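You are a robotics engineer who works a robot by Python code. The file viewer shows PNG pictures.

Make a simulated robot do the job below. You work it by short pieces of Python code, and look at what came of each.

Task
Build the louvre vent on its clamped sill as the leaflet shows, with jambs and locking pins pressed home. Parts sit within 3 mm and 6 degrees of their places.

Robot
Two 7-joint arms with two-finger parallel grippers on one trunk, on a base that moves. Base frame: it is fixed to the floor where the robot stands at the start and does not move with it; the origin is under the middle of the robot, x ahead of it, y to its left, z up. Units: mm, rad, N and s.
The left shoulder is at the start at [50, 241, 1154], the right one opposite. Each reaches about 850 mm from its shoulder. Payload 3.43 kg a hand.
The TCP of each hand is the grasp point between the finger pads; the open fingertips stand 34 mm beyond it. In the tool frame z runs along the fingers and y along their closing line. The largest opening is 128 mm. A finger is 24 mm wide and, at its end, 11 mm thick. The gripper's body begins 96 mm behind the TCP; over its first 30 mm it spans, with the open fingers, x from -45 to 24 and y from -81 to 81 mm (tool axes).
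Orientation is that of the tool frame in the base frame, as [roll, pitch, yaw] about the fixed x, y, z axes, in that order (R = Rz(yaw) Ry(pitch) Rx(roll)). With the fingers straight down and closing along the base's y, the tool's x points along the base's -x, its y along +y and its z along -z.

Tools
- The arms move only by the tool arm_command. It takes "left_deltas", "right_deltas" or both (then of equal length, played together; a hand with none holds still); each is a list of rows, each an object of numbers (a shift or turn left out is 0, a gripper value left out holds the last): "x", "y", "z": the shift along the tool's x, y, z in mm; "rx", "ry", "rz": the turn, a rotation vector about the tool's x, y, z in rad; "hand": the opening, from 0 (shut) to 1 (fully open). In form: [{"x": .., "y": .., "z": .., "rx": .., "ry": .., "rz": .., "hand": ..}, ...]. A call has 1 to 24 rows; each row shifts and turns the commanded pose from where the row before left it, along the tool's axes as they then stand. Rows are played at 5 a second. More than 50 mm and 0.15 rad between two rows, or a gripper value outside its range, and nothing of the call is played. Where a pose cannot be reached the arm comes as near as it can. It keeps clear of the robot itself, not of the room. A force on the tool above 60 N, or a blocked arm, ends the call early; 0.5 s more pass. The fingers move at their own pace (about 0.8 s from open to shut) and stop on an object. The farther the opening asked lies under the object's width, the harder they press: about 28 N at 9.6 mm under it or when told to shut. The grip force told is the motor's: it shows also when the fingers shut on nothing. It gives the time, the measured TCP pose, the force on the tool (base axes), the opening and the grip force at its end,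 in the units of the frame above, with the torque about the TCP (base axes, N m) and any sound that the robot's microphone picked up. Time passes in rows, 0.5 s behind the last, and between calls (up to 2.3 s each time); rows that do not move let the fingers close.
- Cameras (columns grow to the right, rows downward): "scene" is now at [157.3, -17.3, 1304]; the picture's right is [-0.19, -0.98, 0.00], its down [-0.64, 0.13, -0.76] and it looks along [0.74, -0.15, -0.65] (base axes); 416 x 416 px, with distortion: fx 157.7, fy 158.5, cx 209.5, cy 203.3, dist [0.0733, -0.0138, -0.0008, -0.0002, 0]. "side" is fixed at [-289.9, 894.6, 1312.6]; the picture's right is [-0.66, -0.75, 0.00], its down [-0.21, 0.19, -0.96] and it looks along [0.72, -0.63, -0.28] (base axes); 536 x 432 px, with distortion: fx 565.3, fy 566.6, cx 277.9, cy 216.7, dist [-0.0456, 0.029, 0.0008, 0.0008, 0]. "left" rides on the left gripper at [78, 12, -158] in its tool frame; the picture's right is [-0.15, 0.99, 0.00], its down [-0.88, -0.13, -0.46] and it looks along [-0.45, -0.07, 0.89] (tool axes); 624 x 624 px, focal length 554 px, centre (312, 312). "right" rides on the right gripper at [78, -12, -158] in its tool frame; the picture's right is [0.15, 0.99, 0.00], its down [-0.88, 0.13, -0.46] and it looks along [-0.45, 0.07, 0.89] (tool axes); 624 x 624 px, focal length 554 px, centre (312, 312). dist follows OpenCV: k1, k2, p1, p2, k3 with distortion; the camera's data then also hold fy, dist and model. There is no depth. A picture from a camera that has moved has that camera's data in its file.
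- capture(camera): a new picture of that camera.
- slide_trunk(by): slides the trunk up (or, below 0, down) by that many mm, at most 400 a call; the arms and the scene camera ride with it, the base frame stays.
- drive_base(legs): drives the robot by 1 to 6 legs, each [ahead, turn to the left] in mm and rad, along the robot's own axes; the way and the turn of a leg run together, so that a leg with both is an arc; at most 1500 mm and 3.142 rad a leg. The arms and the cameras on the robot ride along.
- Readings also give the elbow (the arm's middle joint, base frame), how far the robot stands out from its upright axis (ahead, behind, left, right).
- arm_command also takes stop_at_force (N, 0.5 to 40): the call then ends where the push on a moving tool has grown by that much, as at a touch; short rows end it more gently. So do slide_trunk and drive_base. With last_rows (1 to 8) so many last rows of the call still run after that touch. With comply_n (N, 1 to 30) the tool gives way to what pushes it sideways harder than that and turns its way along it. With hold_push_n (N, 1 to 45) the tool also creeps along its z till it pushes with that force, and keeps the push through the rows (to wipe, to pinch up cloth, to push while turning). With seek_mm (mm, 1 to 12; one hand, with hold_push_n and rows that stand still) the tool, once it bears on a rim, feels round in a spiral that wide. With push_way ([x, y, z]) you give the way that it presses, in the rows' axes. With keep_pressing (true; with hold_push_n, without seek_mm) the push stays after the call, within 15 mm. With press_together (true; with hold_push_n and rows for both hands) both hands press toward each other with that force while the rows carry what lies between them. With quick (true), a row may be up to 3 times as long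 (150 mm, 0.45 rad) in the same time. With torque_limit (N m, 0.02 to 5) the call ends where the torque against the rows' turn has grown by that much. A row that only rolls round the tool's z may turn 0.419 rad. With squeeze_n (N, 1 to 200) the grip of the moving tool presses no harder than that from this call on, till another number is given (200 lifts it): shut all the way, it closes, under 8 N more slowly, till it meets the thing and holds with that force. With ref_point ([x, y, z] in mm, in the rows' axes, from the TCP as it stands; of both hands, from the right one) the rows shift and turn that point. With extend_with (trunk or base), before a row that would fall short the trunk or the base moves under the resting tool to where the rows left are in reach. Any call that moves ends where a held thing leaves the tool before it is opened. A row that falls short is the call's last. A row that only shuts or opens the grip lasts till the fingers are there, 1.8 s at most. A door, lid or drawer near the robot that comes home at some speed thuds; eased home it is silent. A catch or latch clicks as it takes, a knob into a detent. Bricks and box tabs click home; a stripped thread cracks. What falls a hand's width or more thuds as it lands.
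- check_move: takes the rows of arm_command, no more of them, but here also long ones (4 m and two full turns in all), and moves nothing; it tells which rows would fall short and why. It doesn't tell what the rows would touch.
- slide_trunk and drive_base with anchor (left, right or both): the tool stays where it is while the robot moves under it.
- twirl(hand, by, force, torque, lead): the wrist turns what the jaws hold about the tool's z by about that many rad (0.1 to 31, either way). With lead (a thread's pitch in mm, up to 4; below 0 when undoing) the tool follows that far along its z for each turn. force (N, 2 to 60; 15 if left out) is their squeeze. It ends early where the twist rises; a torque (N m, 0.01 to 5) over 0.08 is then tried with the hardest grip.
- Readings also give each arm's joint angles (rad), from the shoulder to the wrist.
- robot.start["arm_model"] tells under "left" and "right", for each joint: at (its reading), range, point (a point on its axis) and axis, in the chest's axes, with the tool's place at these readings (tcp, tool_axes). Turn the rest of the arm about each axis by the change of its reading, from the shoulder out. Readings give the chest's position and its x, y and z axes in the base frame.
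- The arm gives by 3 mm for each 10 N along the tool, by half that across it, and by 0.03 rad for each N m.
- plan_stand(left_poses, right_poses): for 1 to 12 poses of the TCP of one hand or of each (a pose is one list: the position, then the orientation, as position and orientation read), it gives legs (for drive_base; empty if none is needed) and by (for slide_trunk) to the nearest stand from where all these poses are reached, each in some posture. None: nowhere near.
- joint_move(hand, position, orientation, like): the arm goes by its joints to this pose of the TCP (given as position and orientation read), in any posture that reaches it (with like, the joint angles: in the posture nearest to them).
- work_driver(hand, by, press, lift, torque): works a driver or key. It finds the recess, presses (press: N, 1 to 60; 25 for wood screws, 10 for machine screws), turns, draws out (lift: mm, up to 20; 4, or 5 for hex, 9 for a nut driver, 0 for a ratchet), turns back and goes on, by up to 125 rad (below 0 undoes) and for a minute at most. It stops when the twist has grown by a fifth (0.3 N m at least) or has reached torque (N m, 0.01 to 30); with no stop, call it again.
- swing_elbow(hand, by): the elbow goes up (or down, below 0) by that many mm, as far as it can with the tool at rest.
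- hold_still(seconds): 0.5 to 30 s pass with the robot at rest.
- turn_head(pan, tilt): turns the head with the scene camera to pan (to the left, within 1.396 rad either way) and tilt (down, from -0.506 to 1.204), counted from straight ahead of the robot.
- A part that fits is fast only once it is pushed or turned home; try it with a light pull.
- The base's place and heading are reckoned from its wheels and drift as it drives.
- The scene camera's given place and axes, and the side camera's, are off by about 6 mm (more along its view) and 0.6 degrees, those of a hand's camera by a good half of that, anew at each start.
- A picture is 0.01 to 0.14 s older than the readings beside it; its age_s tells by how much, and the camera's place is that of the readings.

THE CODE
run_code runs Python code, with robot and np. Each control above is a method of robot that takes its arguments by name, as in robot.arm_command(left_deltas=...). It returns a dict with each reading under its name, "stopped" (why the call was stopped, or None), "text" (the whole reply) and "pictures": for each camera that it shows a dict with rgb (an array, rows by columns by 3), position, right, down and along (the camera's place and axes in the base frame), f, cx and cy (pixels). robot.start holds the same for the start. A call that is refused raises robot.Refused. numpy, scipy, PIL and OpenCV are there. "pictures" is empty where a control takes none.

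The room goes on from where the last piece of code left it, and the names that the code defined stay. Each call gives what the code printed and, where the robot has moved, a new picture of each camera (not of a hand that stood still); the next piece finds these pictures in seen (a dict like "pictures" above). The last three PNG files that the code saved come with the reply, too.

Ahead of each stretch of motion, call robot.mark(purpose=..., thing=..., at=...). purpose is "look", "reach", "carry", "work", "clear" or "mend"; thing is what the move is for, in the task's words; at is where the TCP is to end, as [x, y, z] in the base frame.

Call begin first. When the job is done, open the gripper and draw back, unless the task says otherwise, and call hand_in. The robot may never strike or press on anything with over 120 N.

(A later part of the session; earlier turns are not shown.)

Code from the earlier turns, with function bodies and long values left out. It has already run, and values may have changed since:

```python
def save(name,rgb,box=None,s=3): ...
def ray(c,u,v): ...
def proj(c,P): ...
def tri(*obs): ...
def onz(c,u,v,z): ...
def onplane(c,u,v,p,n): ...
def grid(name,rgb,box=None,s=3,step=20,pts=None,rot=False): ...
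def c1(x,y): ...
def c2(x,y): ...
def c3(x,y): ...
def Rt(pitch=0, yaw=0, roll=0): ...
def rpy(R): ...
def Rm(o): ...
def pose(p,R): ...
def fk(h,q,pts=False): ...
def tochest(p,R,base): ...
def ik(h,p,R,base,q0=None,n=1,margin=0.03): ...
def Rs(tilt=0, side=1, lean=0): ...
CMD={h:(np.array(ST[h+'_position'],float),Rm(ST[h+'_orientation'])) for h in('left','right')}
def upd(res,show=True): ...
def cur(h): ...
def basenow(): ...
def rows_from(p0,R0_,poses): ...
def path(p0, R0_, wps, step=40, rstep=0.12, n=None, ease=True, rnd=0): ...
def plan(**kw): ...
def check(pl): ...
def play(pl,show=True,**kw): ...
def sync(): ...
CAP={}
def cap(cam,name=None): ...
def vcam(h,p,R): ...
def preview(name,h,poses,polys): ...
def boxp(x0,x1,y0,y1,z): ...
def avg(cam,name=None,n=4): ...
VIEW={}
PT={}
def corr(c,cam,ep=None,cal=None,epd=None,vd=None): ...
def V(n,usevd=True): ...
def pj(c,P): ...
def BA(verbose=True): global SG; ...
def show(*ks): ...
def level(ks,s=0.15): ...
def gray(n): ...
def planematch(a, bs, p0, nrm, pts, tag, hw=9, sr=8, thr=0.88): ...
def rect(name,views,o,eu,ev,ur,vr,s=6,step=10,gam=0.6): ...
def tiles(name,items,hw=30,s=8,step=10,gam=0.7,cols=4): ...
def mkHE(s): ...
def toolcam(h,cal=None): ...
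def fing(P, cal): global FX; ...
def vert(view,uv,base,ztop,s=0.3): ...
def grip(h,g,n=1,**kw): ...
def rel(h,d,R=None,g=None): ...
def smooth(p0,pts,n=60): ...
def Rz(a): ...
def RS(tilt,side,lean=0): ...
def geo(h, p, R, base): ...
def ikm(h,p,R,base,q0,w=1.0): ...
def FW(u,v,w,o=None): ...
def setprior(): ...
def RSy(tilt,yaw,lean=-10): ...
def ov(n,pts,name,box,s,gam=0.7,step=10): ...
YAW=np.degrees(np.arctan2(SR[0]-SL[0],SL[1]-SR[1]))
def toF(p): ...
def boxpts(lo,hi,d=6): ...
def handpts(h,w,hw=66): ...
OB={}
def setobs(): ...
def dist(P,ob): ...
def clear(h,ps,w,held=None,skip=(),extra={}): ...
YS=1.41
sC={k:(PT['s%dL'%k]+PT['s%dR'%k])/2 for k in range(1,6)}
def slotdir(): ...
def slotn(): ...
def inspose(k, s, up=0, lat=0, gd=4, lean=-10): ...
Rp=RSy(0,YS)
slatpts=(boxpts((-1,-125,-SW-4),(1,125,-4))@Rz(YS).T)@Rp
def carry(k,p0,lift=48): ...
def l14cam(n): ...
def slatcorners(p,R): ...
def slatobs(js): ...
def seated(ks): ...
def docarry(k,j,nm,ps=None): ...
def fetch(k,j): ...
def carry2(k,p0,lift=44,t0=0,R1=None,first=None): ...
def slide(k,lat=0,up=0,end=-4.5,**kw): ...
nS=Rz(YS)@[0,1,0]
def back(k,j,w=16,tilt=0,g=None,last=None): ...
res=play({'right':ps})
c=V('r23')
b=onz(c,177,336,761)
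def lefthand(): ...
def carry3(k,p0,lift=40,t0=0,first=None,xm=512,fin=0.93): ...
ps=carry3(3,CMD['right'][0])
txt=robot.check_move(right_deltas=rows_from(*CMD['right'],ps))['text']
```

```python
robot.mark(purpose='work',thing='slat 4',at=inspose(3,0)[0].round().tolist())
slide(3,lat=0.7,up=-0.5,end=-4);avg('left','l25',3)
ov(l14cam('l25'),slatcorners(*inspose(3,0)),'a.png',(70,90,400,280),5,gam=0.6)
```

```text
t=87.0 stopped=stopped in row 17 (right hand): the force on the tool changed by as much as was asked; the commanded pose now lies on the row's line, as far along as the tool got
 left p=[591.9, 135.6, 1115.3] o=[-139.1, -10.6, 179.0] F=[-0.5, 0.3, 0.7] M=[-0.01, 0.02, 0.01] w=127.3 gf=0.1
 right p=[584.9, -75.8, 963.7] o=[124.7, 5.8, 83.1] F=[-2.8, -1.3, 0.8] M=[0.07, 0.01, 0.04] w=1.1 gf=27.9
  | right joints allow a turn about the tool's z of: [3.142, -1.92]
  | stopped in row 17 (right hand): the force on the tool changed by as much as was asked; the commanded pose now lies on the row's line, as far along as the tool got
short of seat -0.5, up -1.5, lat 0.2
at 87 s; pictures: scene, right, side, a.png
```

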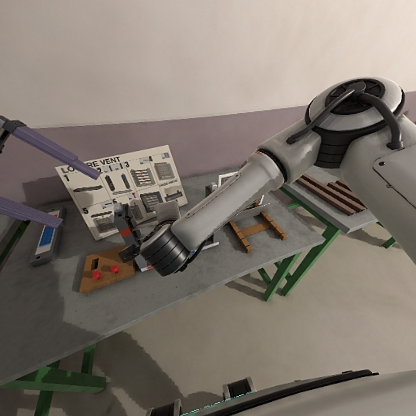

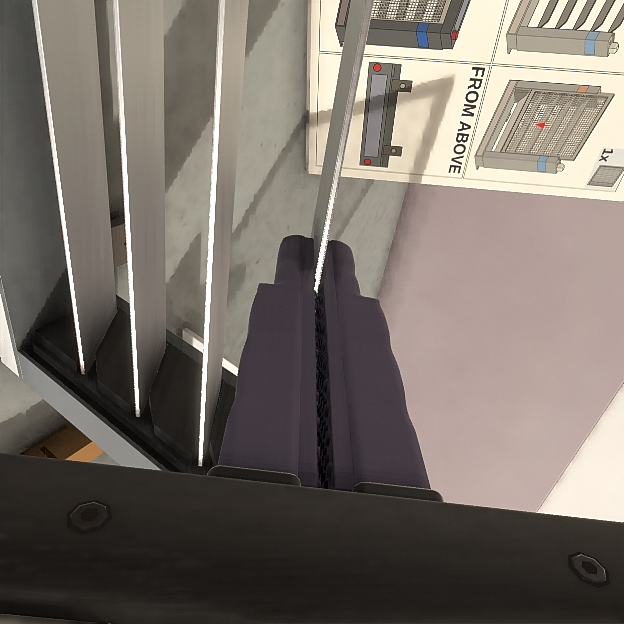

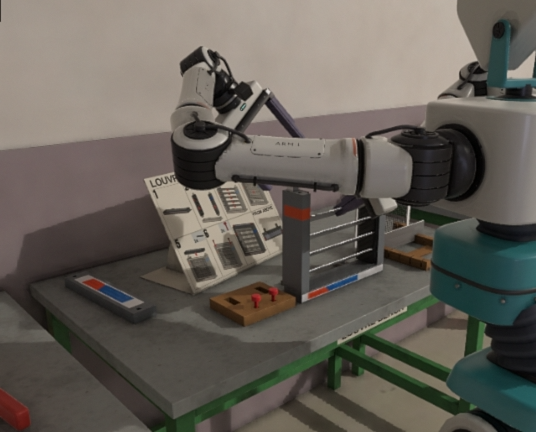

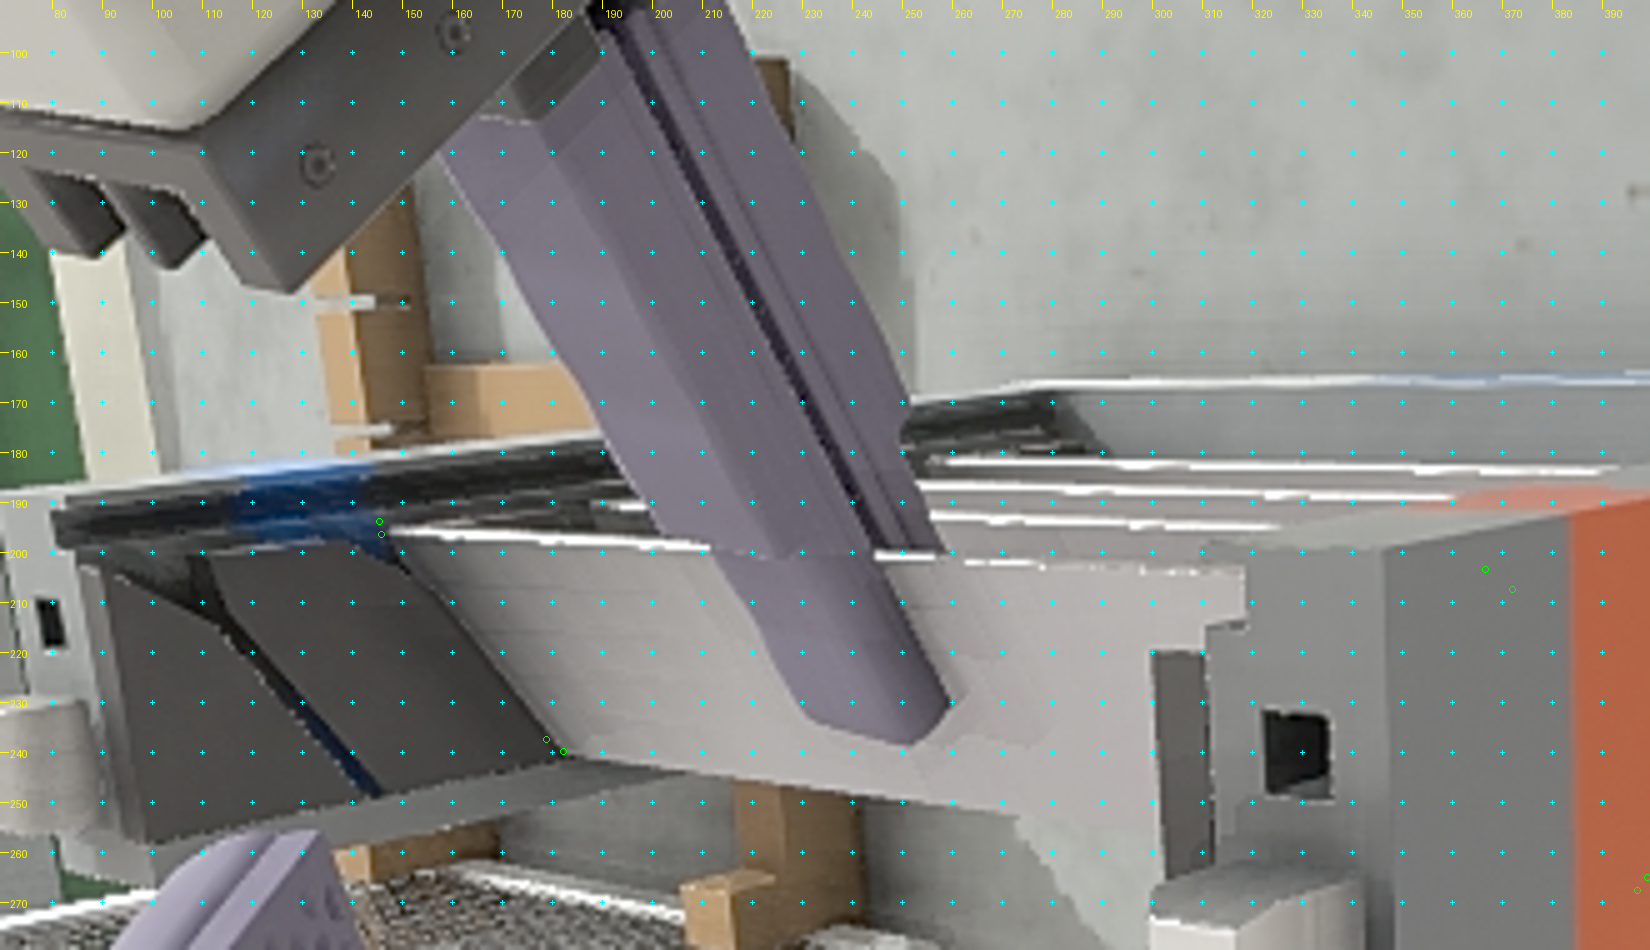

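```python
CMD['right']=inspose(3,-1.8,-0.5,0.7)
T5=5.2;ax5=Rz(YS)@[-np.sin(np.radians(T5)),0,np.cos(np.radians(T5))]
g5=sC[5]+[0,0,-46]+ax5*50;R5=RSy(T5,YS)
def back2(g,Rg,ax,tilt,w=20,xm=512):
    p0,R=CMD['right'];p1=p0-slotdir()*48
    last=[(g+ax*z,Rg,w/128) for z in(28,14,5,0)];top=g+ax*50
    pts=smooth(p1,[p1-slotdir()*30,[xm-4,-215,p1[2]-10],[xm,-350,(p1[2]+905)/2-10],[g[0]-.45*(g[0]-xm),g[1],915],top+ax*22,top],n=50)
    L_=np.r_[0,np.cumsum(np.linalg.norm(np.diff(np.vstack([p1,pts]),axis=0),axis=1))][1:];f=np.clip((L_/L_[-1]-0.05)/0.9,0,1)
    wp=[(p,RSy(tilt+(55-tilt)*(1-t),YAW+(YS-YAW)*t),w/128) for p,t in zip(pts,f)]
    return [(p0-slotdir()*d,R,16/128) for d in(8,24,48)]+path(p1,R,wp,step=36,rstep=.115,ease=False)+last
ps=back2(g5,R5,ax5,T5)
_h=handpts
handpts=lambda h,w,hw=64:_h(h,w,hw)
clear('right',ps,20,extra={**slatobs([5]),**seated(range(4))});check({'right':ps});print(len(ps),g5)
```

```text
{'table': ('hand 28@19', 'held 999@0'), 'blue': ('hand 31@6', 'held 999@0'), 'mesh': ('hand 5@19', 'held 999@0'), 'slat5': ('hand 5@19', 'held 999@0'), 'in2': ('hand 14@0', 'held 999@0'), 'in3': ('hand 8@0', 'held 999@0')}
every row is in reach
20 [ 664.99901559 -404.79167863  826.52532669]
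at 87 s; pictures: scene, side
```

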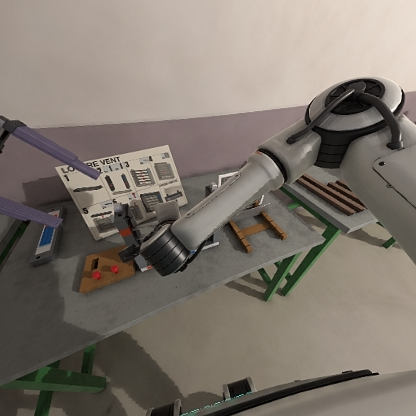

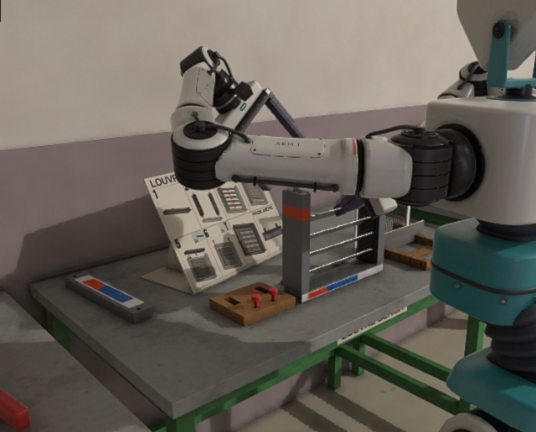

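```python
robot.mark(purpose='clear',thing='slat 4',at=(CMD['right'][0]-slotdir()*48).round().tolist())
upd(robot.arm_command(right_deltas=[{'hand':14/128}]),False)
robot.mark(purpose='reach',thing='slat 5',at=g5.round().tolist())
res=play({'right':ps[:-4]});print(CMD['right'][0]);avg('right','r26',2);VIEW['r26']=('right',2);avg('left','l26',2)
ov('r26',[PT['s5R'],sC[5],(sC[5]+PT['s5R'])/2,(sC[5]+PT['s5L'])/2],'a.png',(200,0,624,500),2.5)
grid('b.png',CAP['l26']['rgb'],(0,140,280,340),5,step=10)
```

```text
t=92.0 stopped=None
 left p=[592.2, 135.5, 1115.1] o=[-139.1, -10.6, 179.0] F=[0.0, 0.2, -0.3] M=[-0.01, -0.01, -0.04] w=127.3 gf=0.0
 right p=[659.8, -407.0, 874.8] o=[174.6, 10.0, 90.2] F=[0.6, -0.2, -1.2] M=[-0.01, 0.02, -0.01] w=19.4 gf=0.0
  | right joints allow a turn about the tool's z of: [4.363, -1.745]
[ 660.46875871 -404.90318688  876.31954662]
at 92 s; pictures: scene, right, side, a.png, b.png
```

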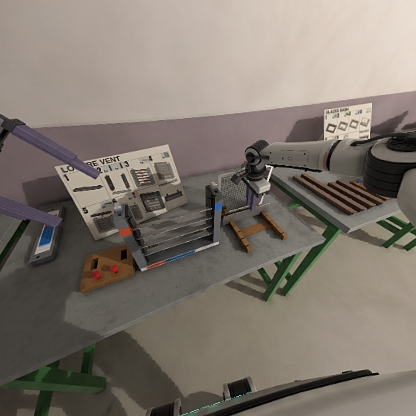

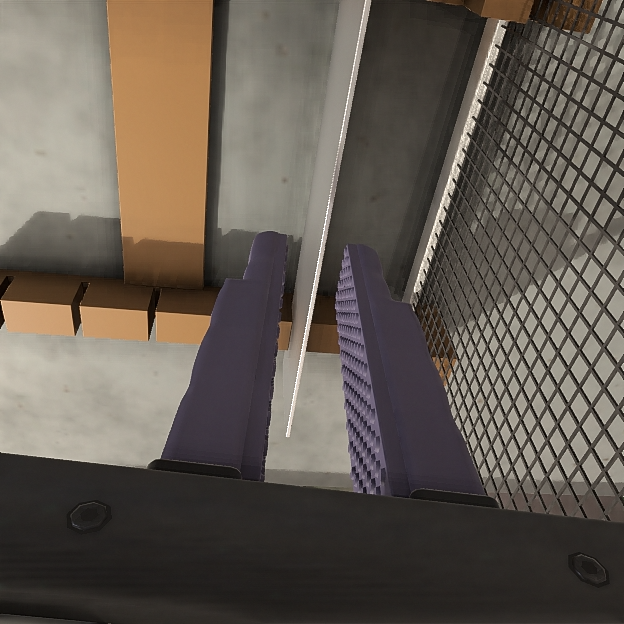

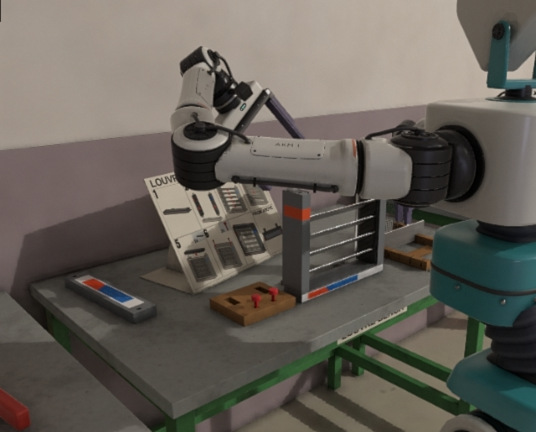

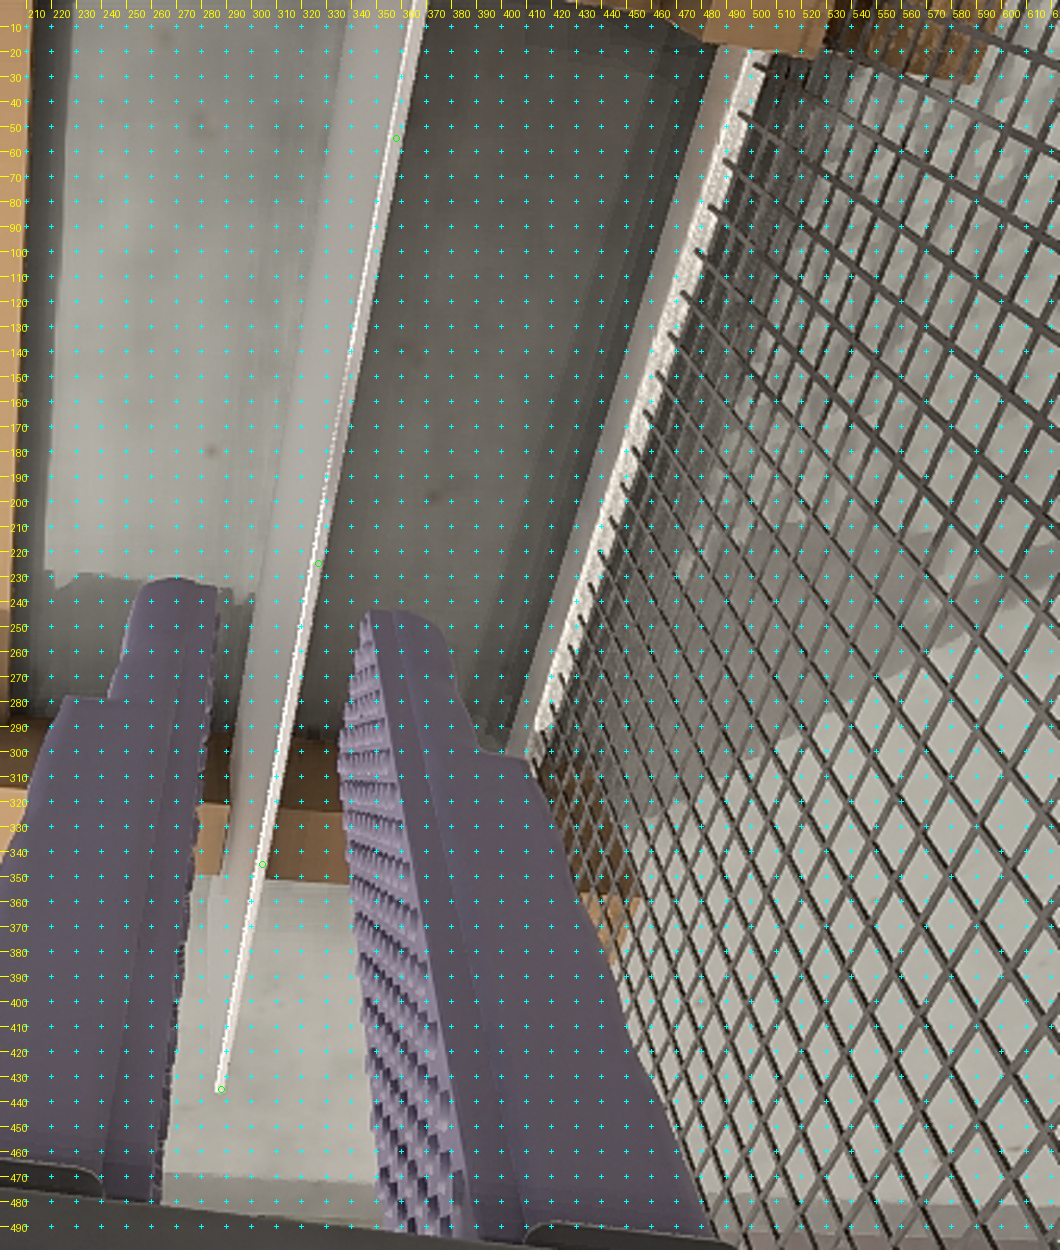

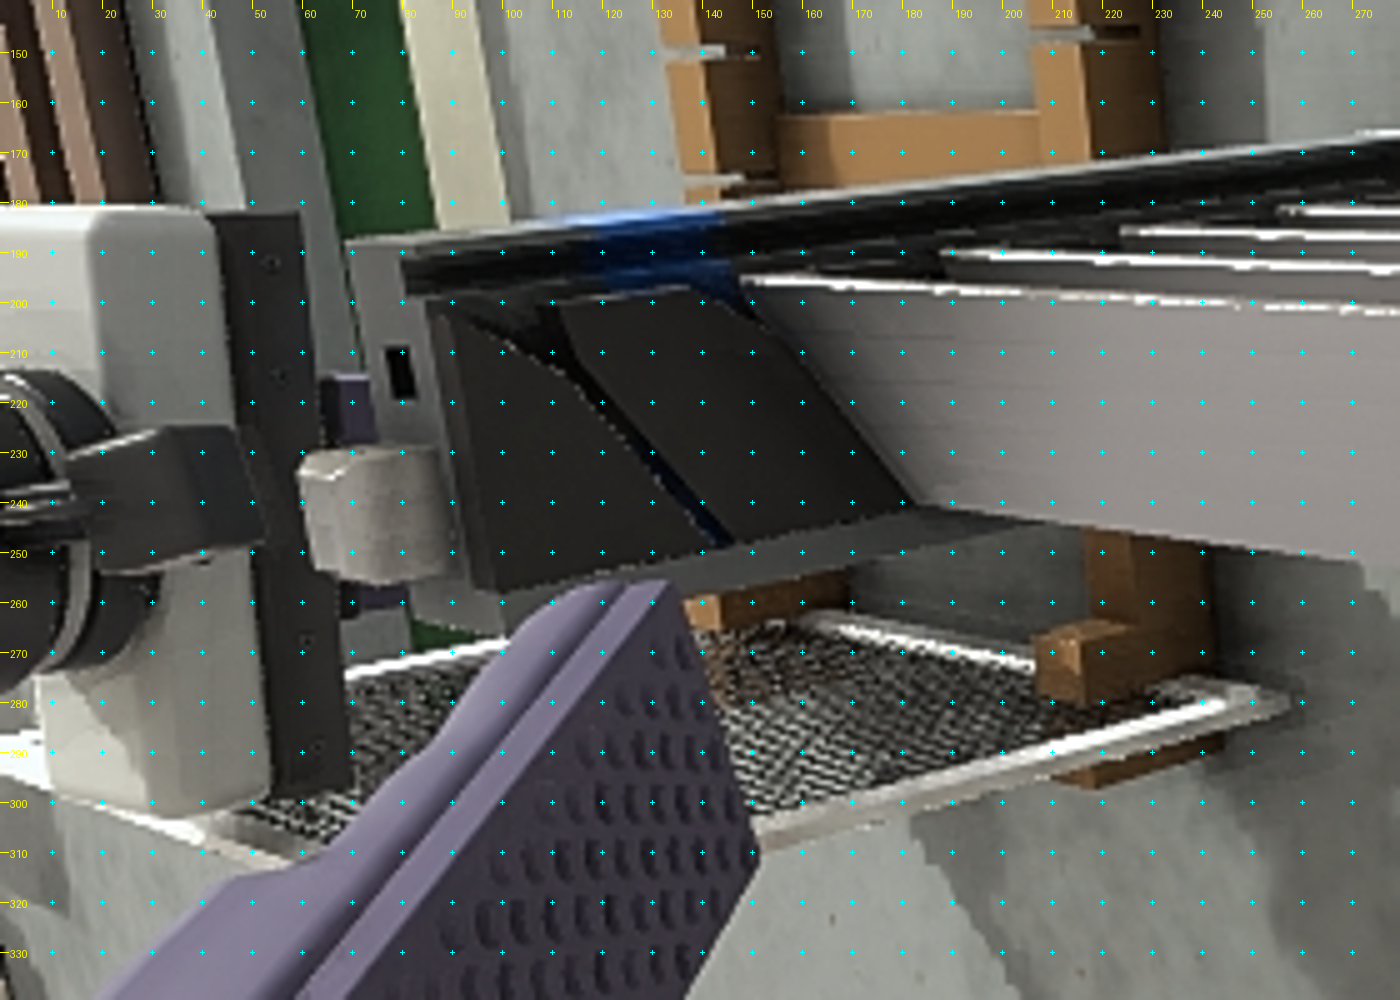

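```python
res=play({'right':ps[-4:]});print(CMD['right'][0])
grip('right',0);avg('left','l27',2);avg('right','r27',2)
grid('b.png',CAP['l27']['rgb'],(0,140,280,340),5,step=10)
first=[(g5+ax5*z,R5,None) for z in(6,18,34)]
ps5=carry3(4,g5,t0=T5,first=first);clear('right',ps5,4,slatpts,skip=('table','combL','combR'),extra={**seated([0,1,2,3]),**lefthand()})
print(robot.check_move(right_deltas=rows_from(*CMD['right'],ps5))['text'],len(ps5))
```

```text
t=93.1 stopped=None
 left p=[592.2, 135.5, 1115.2] o=[-139.1, -10.6, 179.0] F=[1.0, -0.7, 0.0] M=[-0.03, 0.03, -0.03] w=127.3 gf=0.2
 right p=[663.8, -406.6, 825.2] o=[174.7, 10.0, 90.3] F=[-0.3, -0.1, -0.1] M=[0.01, 0.0, -0.01] w=19.4 gf=0.1
  | right joints allow a turn about the tool's z of: [4.363, -1.745]
[ 664.99901559 -404.79167863  826.52532669]
t=93.9 stopped=None
 left p=[592.3, 135.6, 1115.1] o=[-139.1, -10.6, 179.0] F=[0.2, -0.3, -0.7] M=[0.0, 0.0, -0.02] w=127.3 gf=0.1
 right p=[663.8, -406.7, 825.2] o=[174.9, 10.0, 90.4] F=[-0.5, -0.3, -0.2] M=[-0.01, 0.13, 0.02] w=1.2 gf=27.7
  | right joints allow a turn about the tool's z of: [4.363, -1.745]
{'orange': ('hand 122@18', 'held 7@18'), 'blue': ('hand 37@5', 'held 7@18'), 'mesh': ('hand 5@0', 'held 58@0')}
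every row is in reach 19
at 94 s; pictures: scene, right, side, b.png
```

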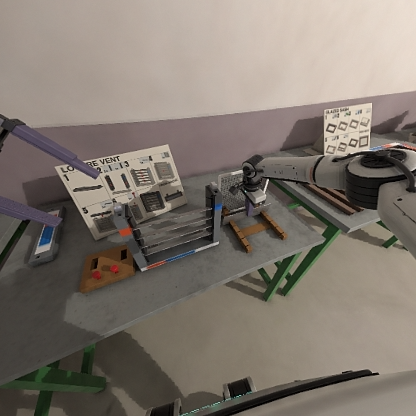

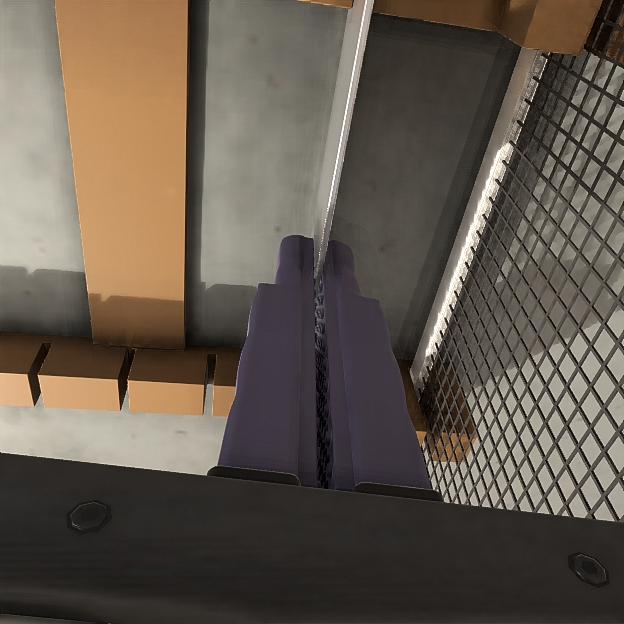

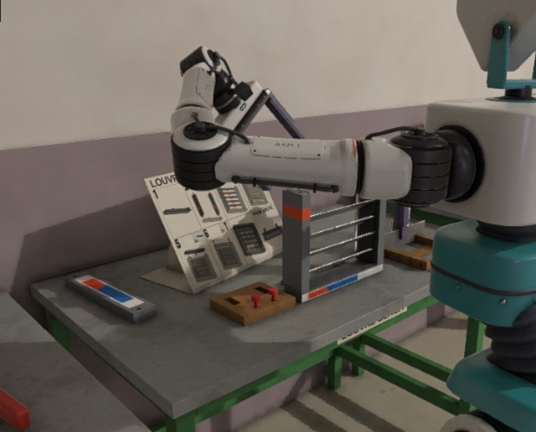

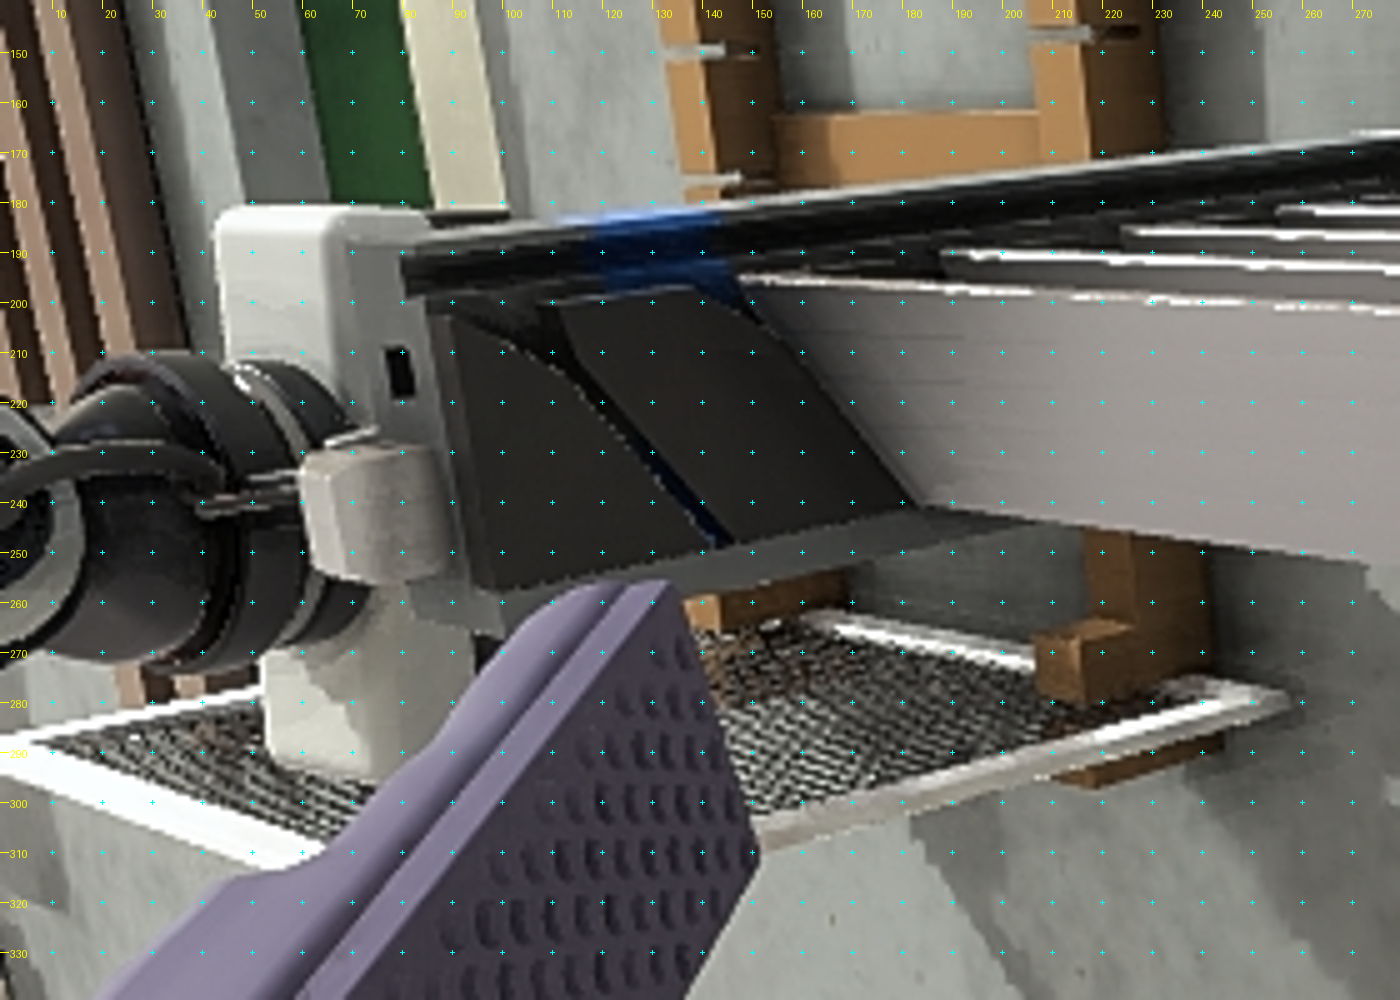

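```python
docarry(4,5,'l28',ps5);print(CMD['right'][0]);ov(l14cam('l28'),slatcorners(*CMD['right']),'a.png',(0,40,400,260),4.5,gam=0.6)
```

```text
t=98.2 stopped=None
 left p=[592.2, 135.4, 1115.3] o=[-139.1, -10.6, 179.0] F=[0.1, 0.4, -0.4] M=[0.0, -0.03, 0.0] w=127.3 gf=0.0
 right p=[520.7, -77.0, 1056.0] o=[124.6, 5.6, 83.4] F=[-0.4, -0.2, -1.1] M=[0.0, 0.02, 0.0] w=1.1 gf=27.7
  | right joints allow a turn about the tool's z of: [2.793, -3.665]
[ 520.39102356  -77.67621893 1055.92443001]
at 98 s; pictures: scene, right, side, a.png
```

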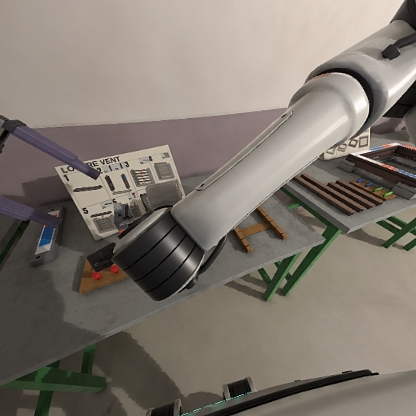

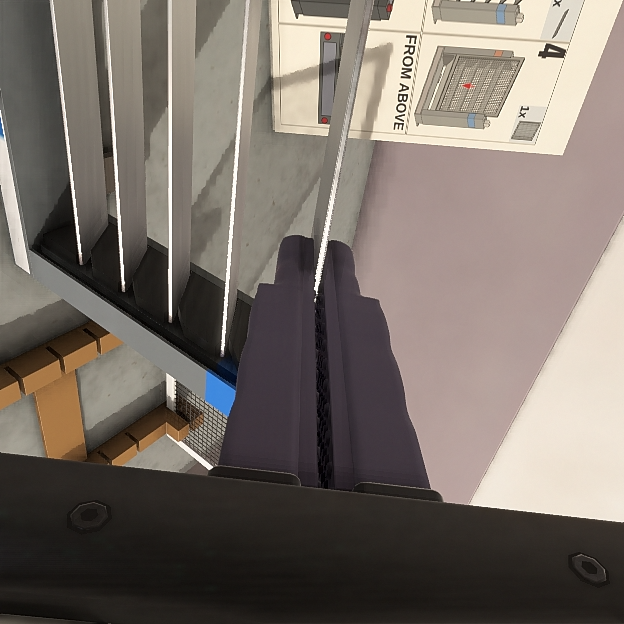

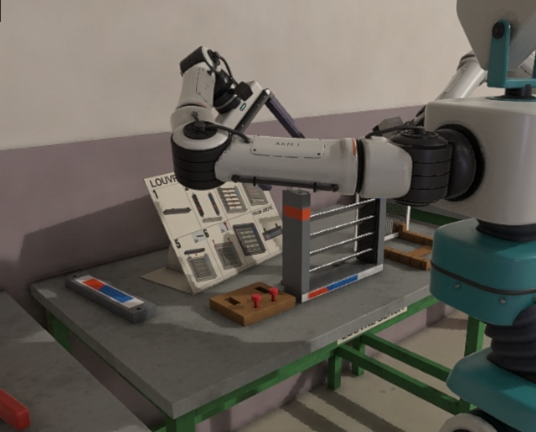

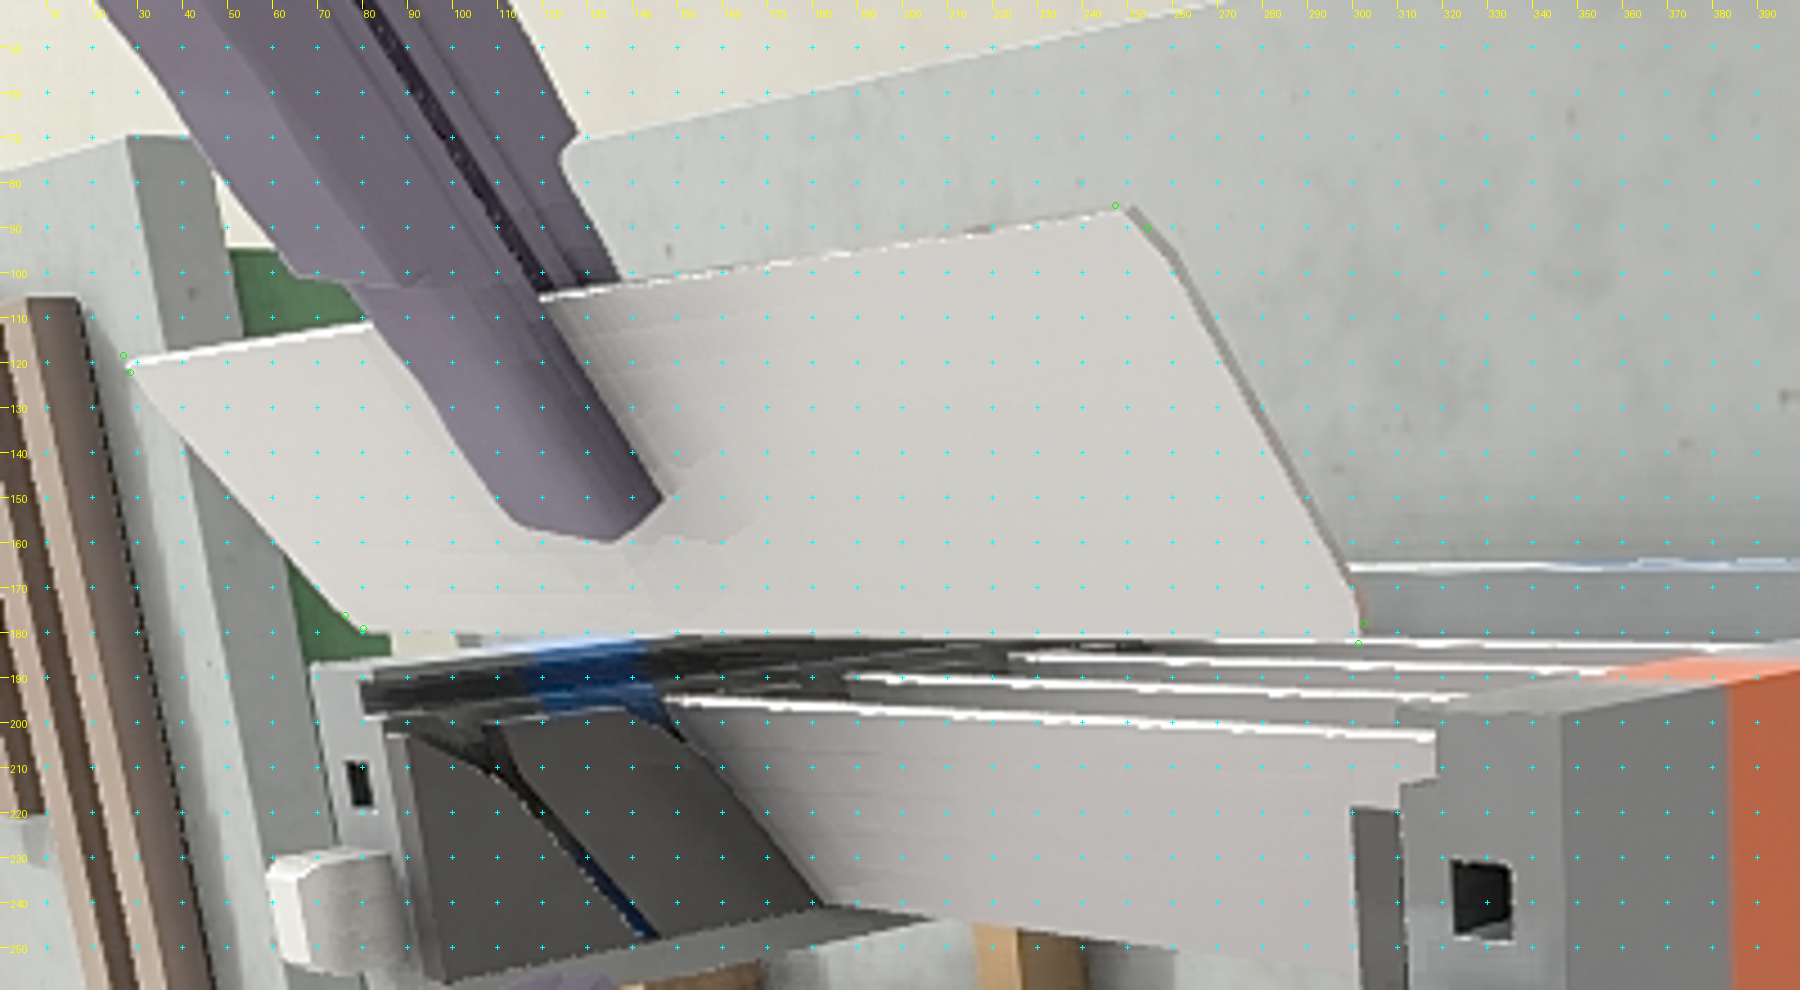

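```python
robot.mark(purpose='work',thing='slat 5',at=inspose(4,0)[0].round().tolist())
res=slide(4,lat=-1.0,end=-3.5);avg('left','l29',3)
ov(l14cam('l29'),slatcorners(*inspose(4,0)),'a.png',(50,110,380,300),5,gam=0.6)
```

```text
t=101.9 stopped=None
 left p=[592.3, 135.6, 1114.5] o=[-139.1, -10.5, 179.0] F=[0.0, 0.8, 1.2] M=[-0.01, 0.01, 0.01] w=127.3 gf=0.0
 right p=[587.0, -78.3, 1009.3] o=[124.8, 5.8, 83.3] F=[-7.1, 0.1, -0.5] M=[-0.22, 0.17, -0.46] w=1.1 gf=28.2
  | right joints allow a turn about the tool's z of: [3.142, -2.618]
short of seat -1.3, up 1.0, lat -2.3
at 102 s; pictures: scene, right, side, a.png
```

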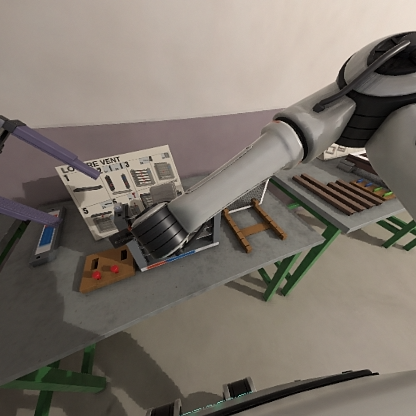

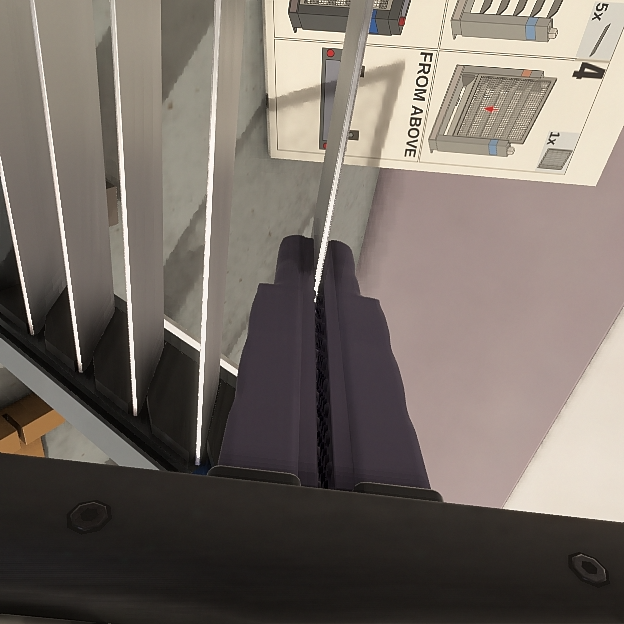

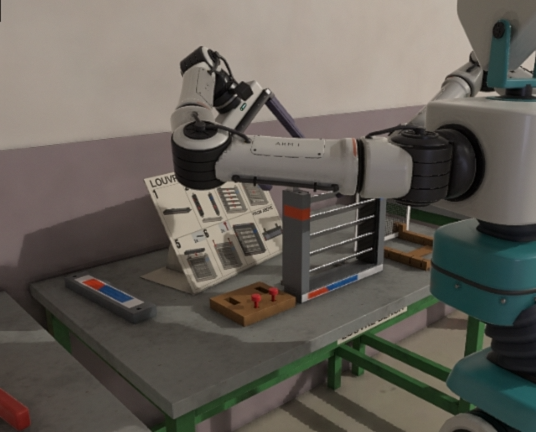

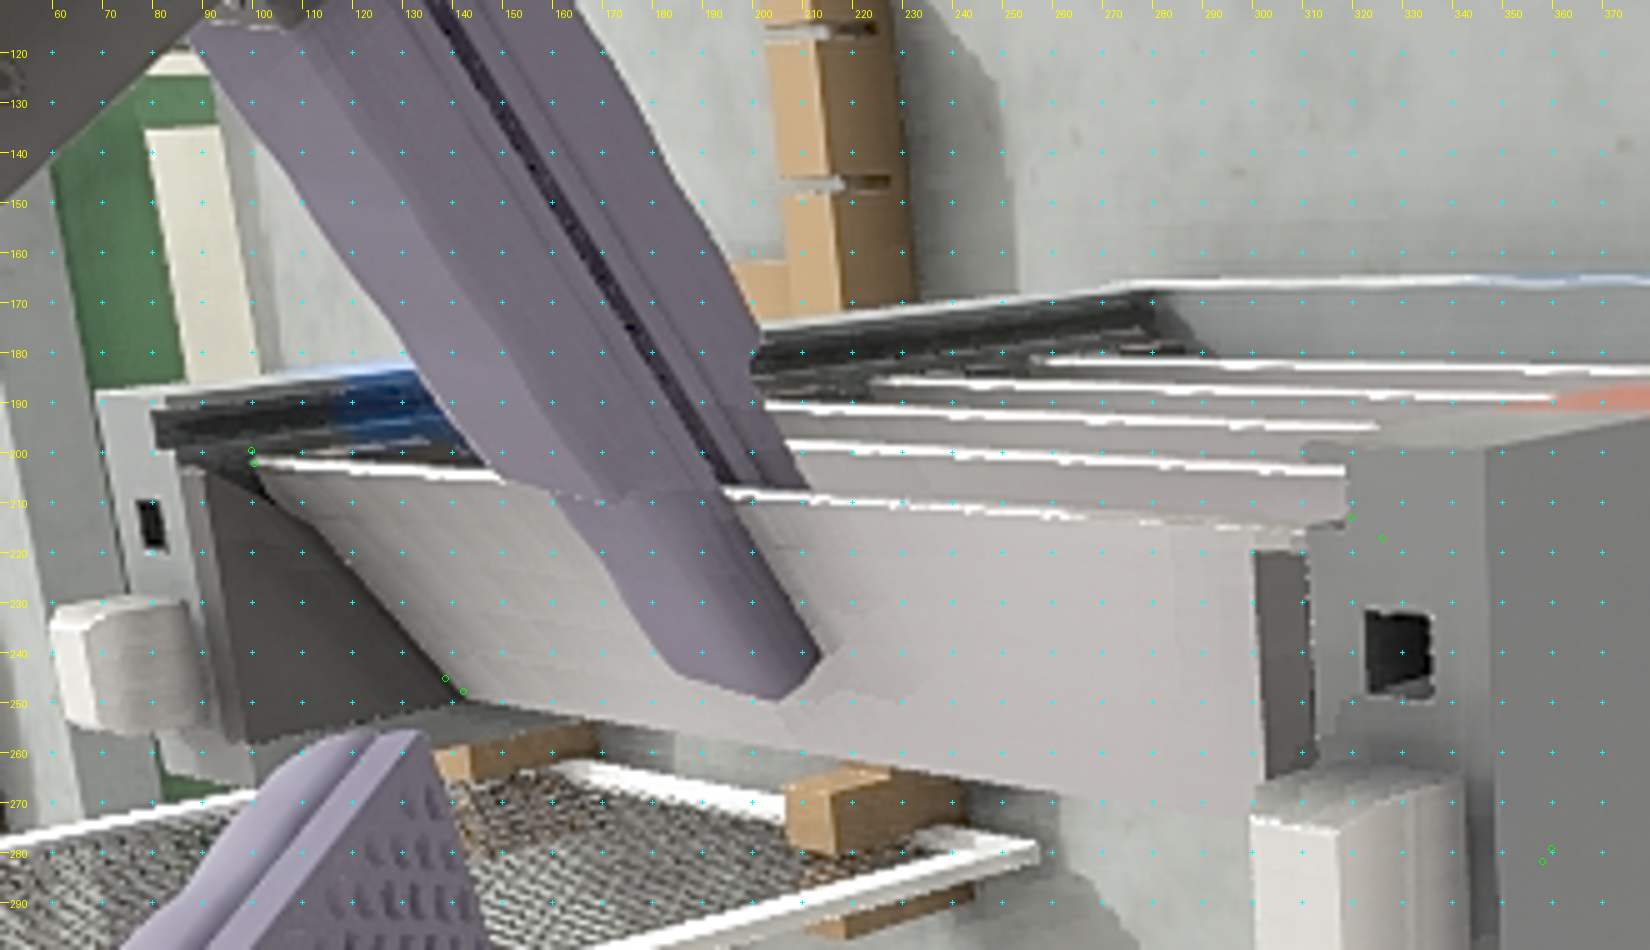

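```python
grid('a.png',CAP['l9']['rgb'],(490,220,624,440),6,step=10)
grid('b.png',CAP['l7']['rgb'],(460,180,600,420),6,step=10)
grid('c.png',CAP['sd13']['rgb'],(55,260,175,330),12,step=10)
```

```text
at 102 s; pictures: a.png, b.png, c.png
```

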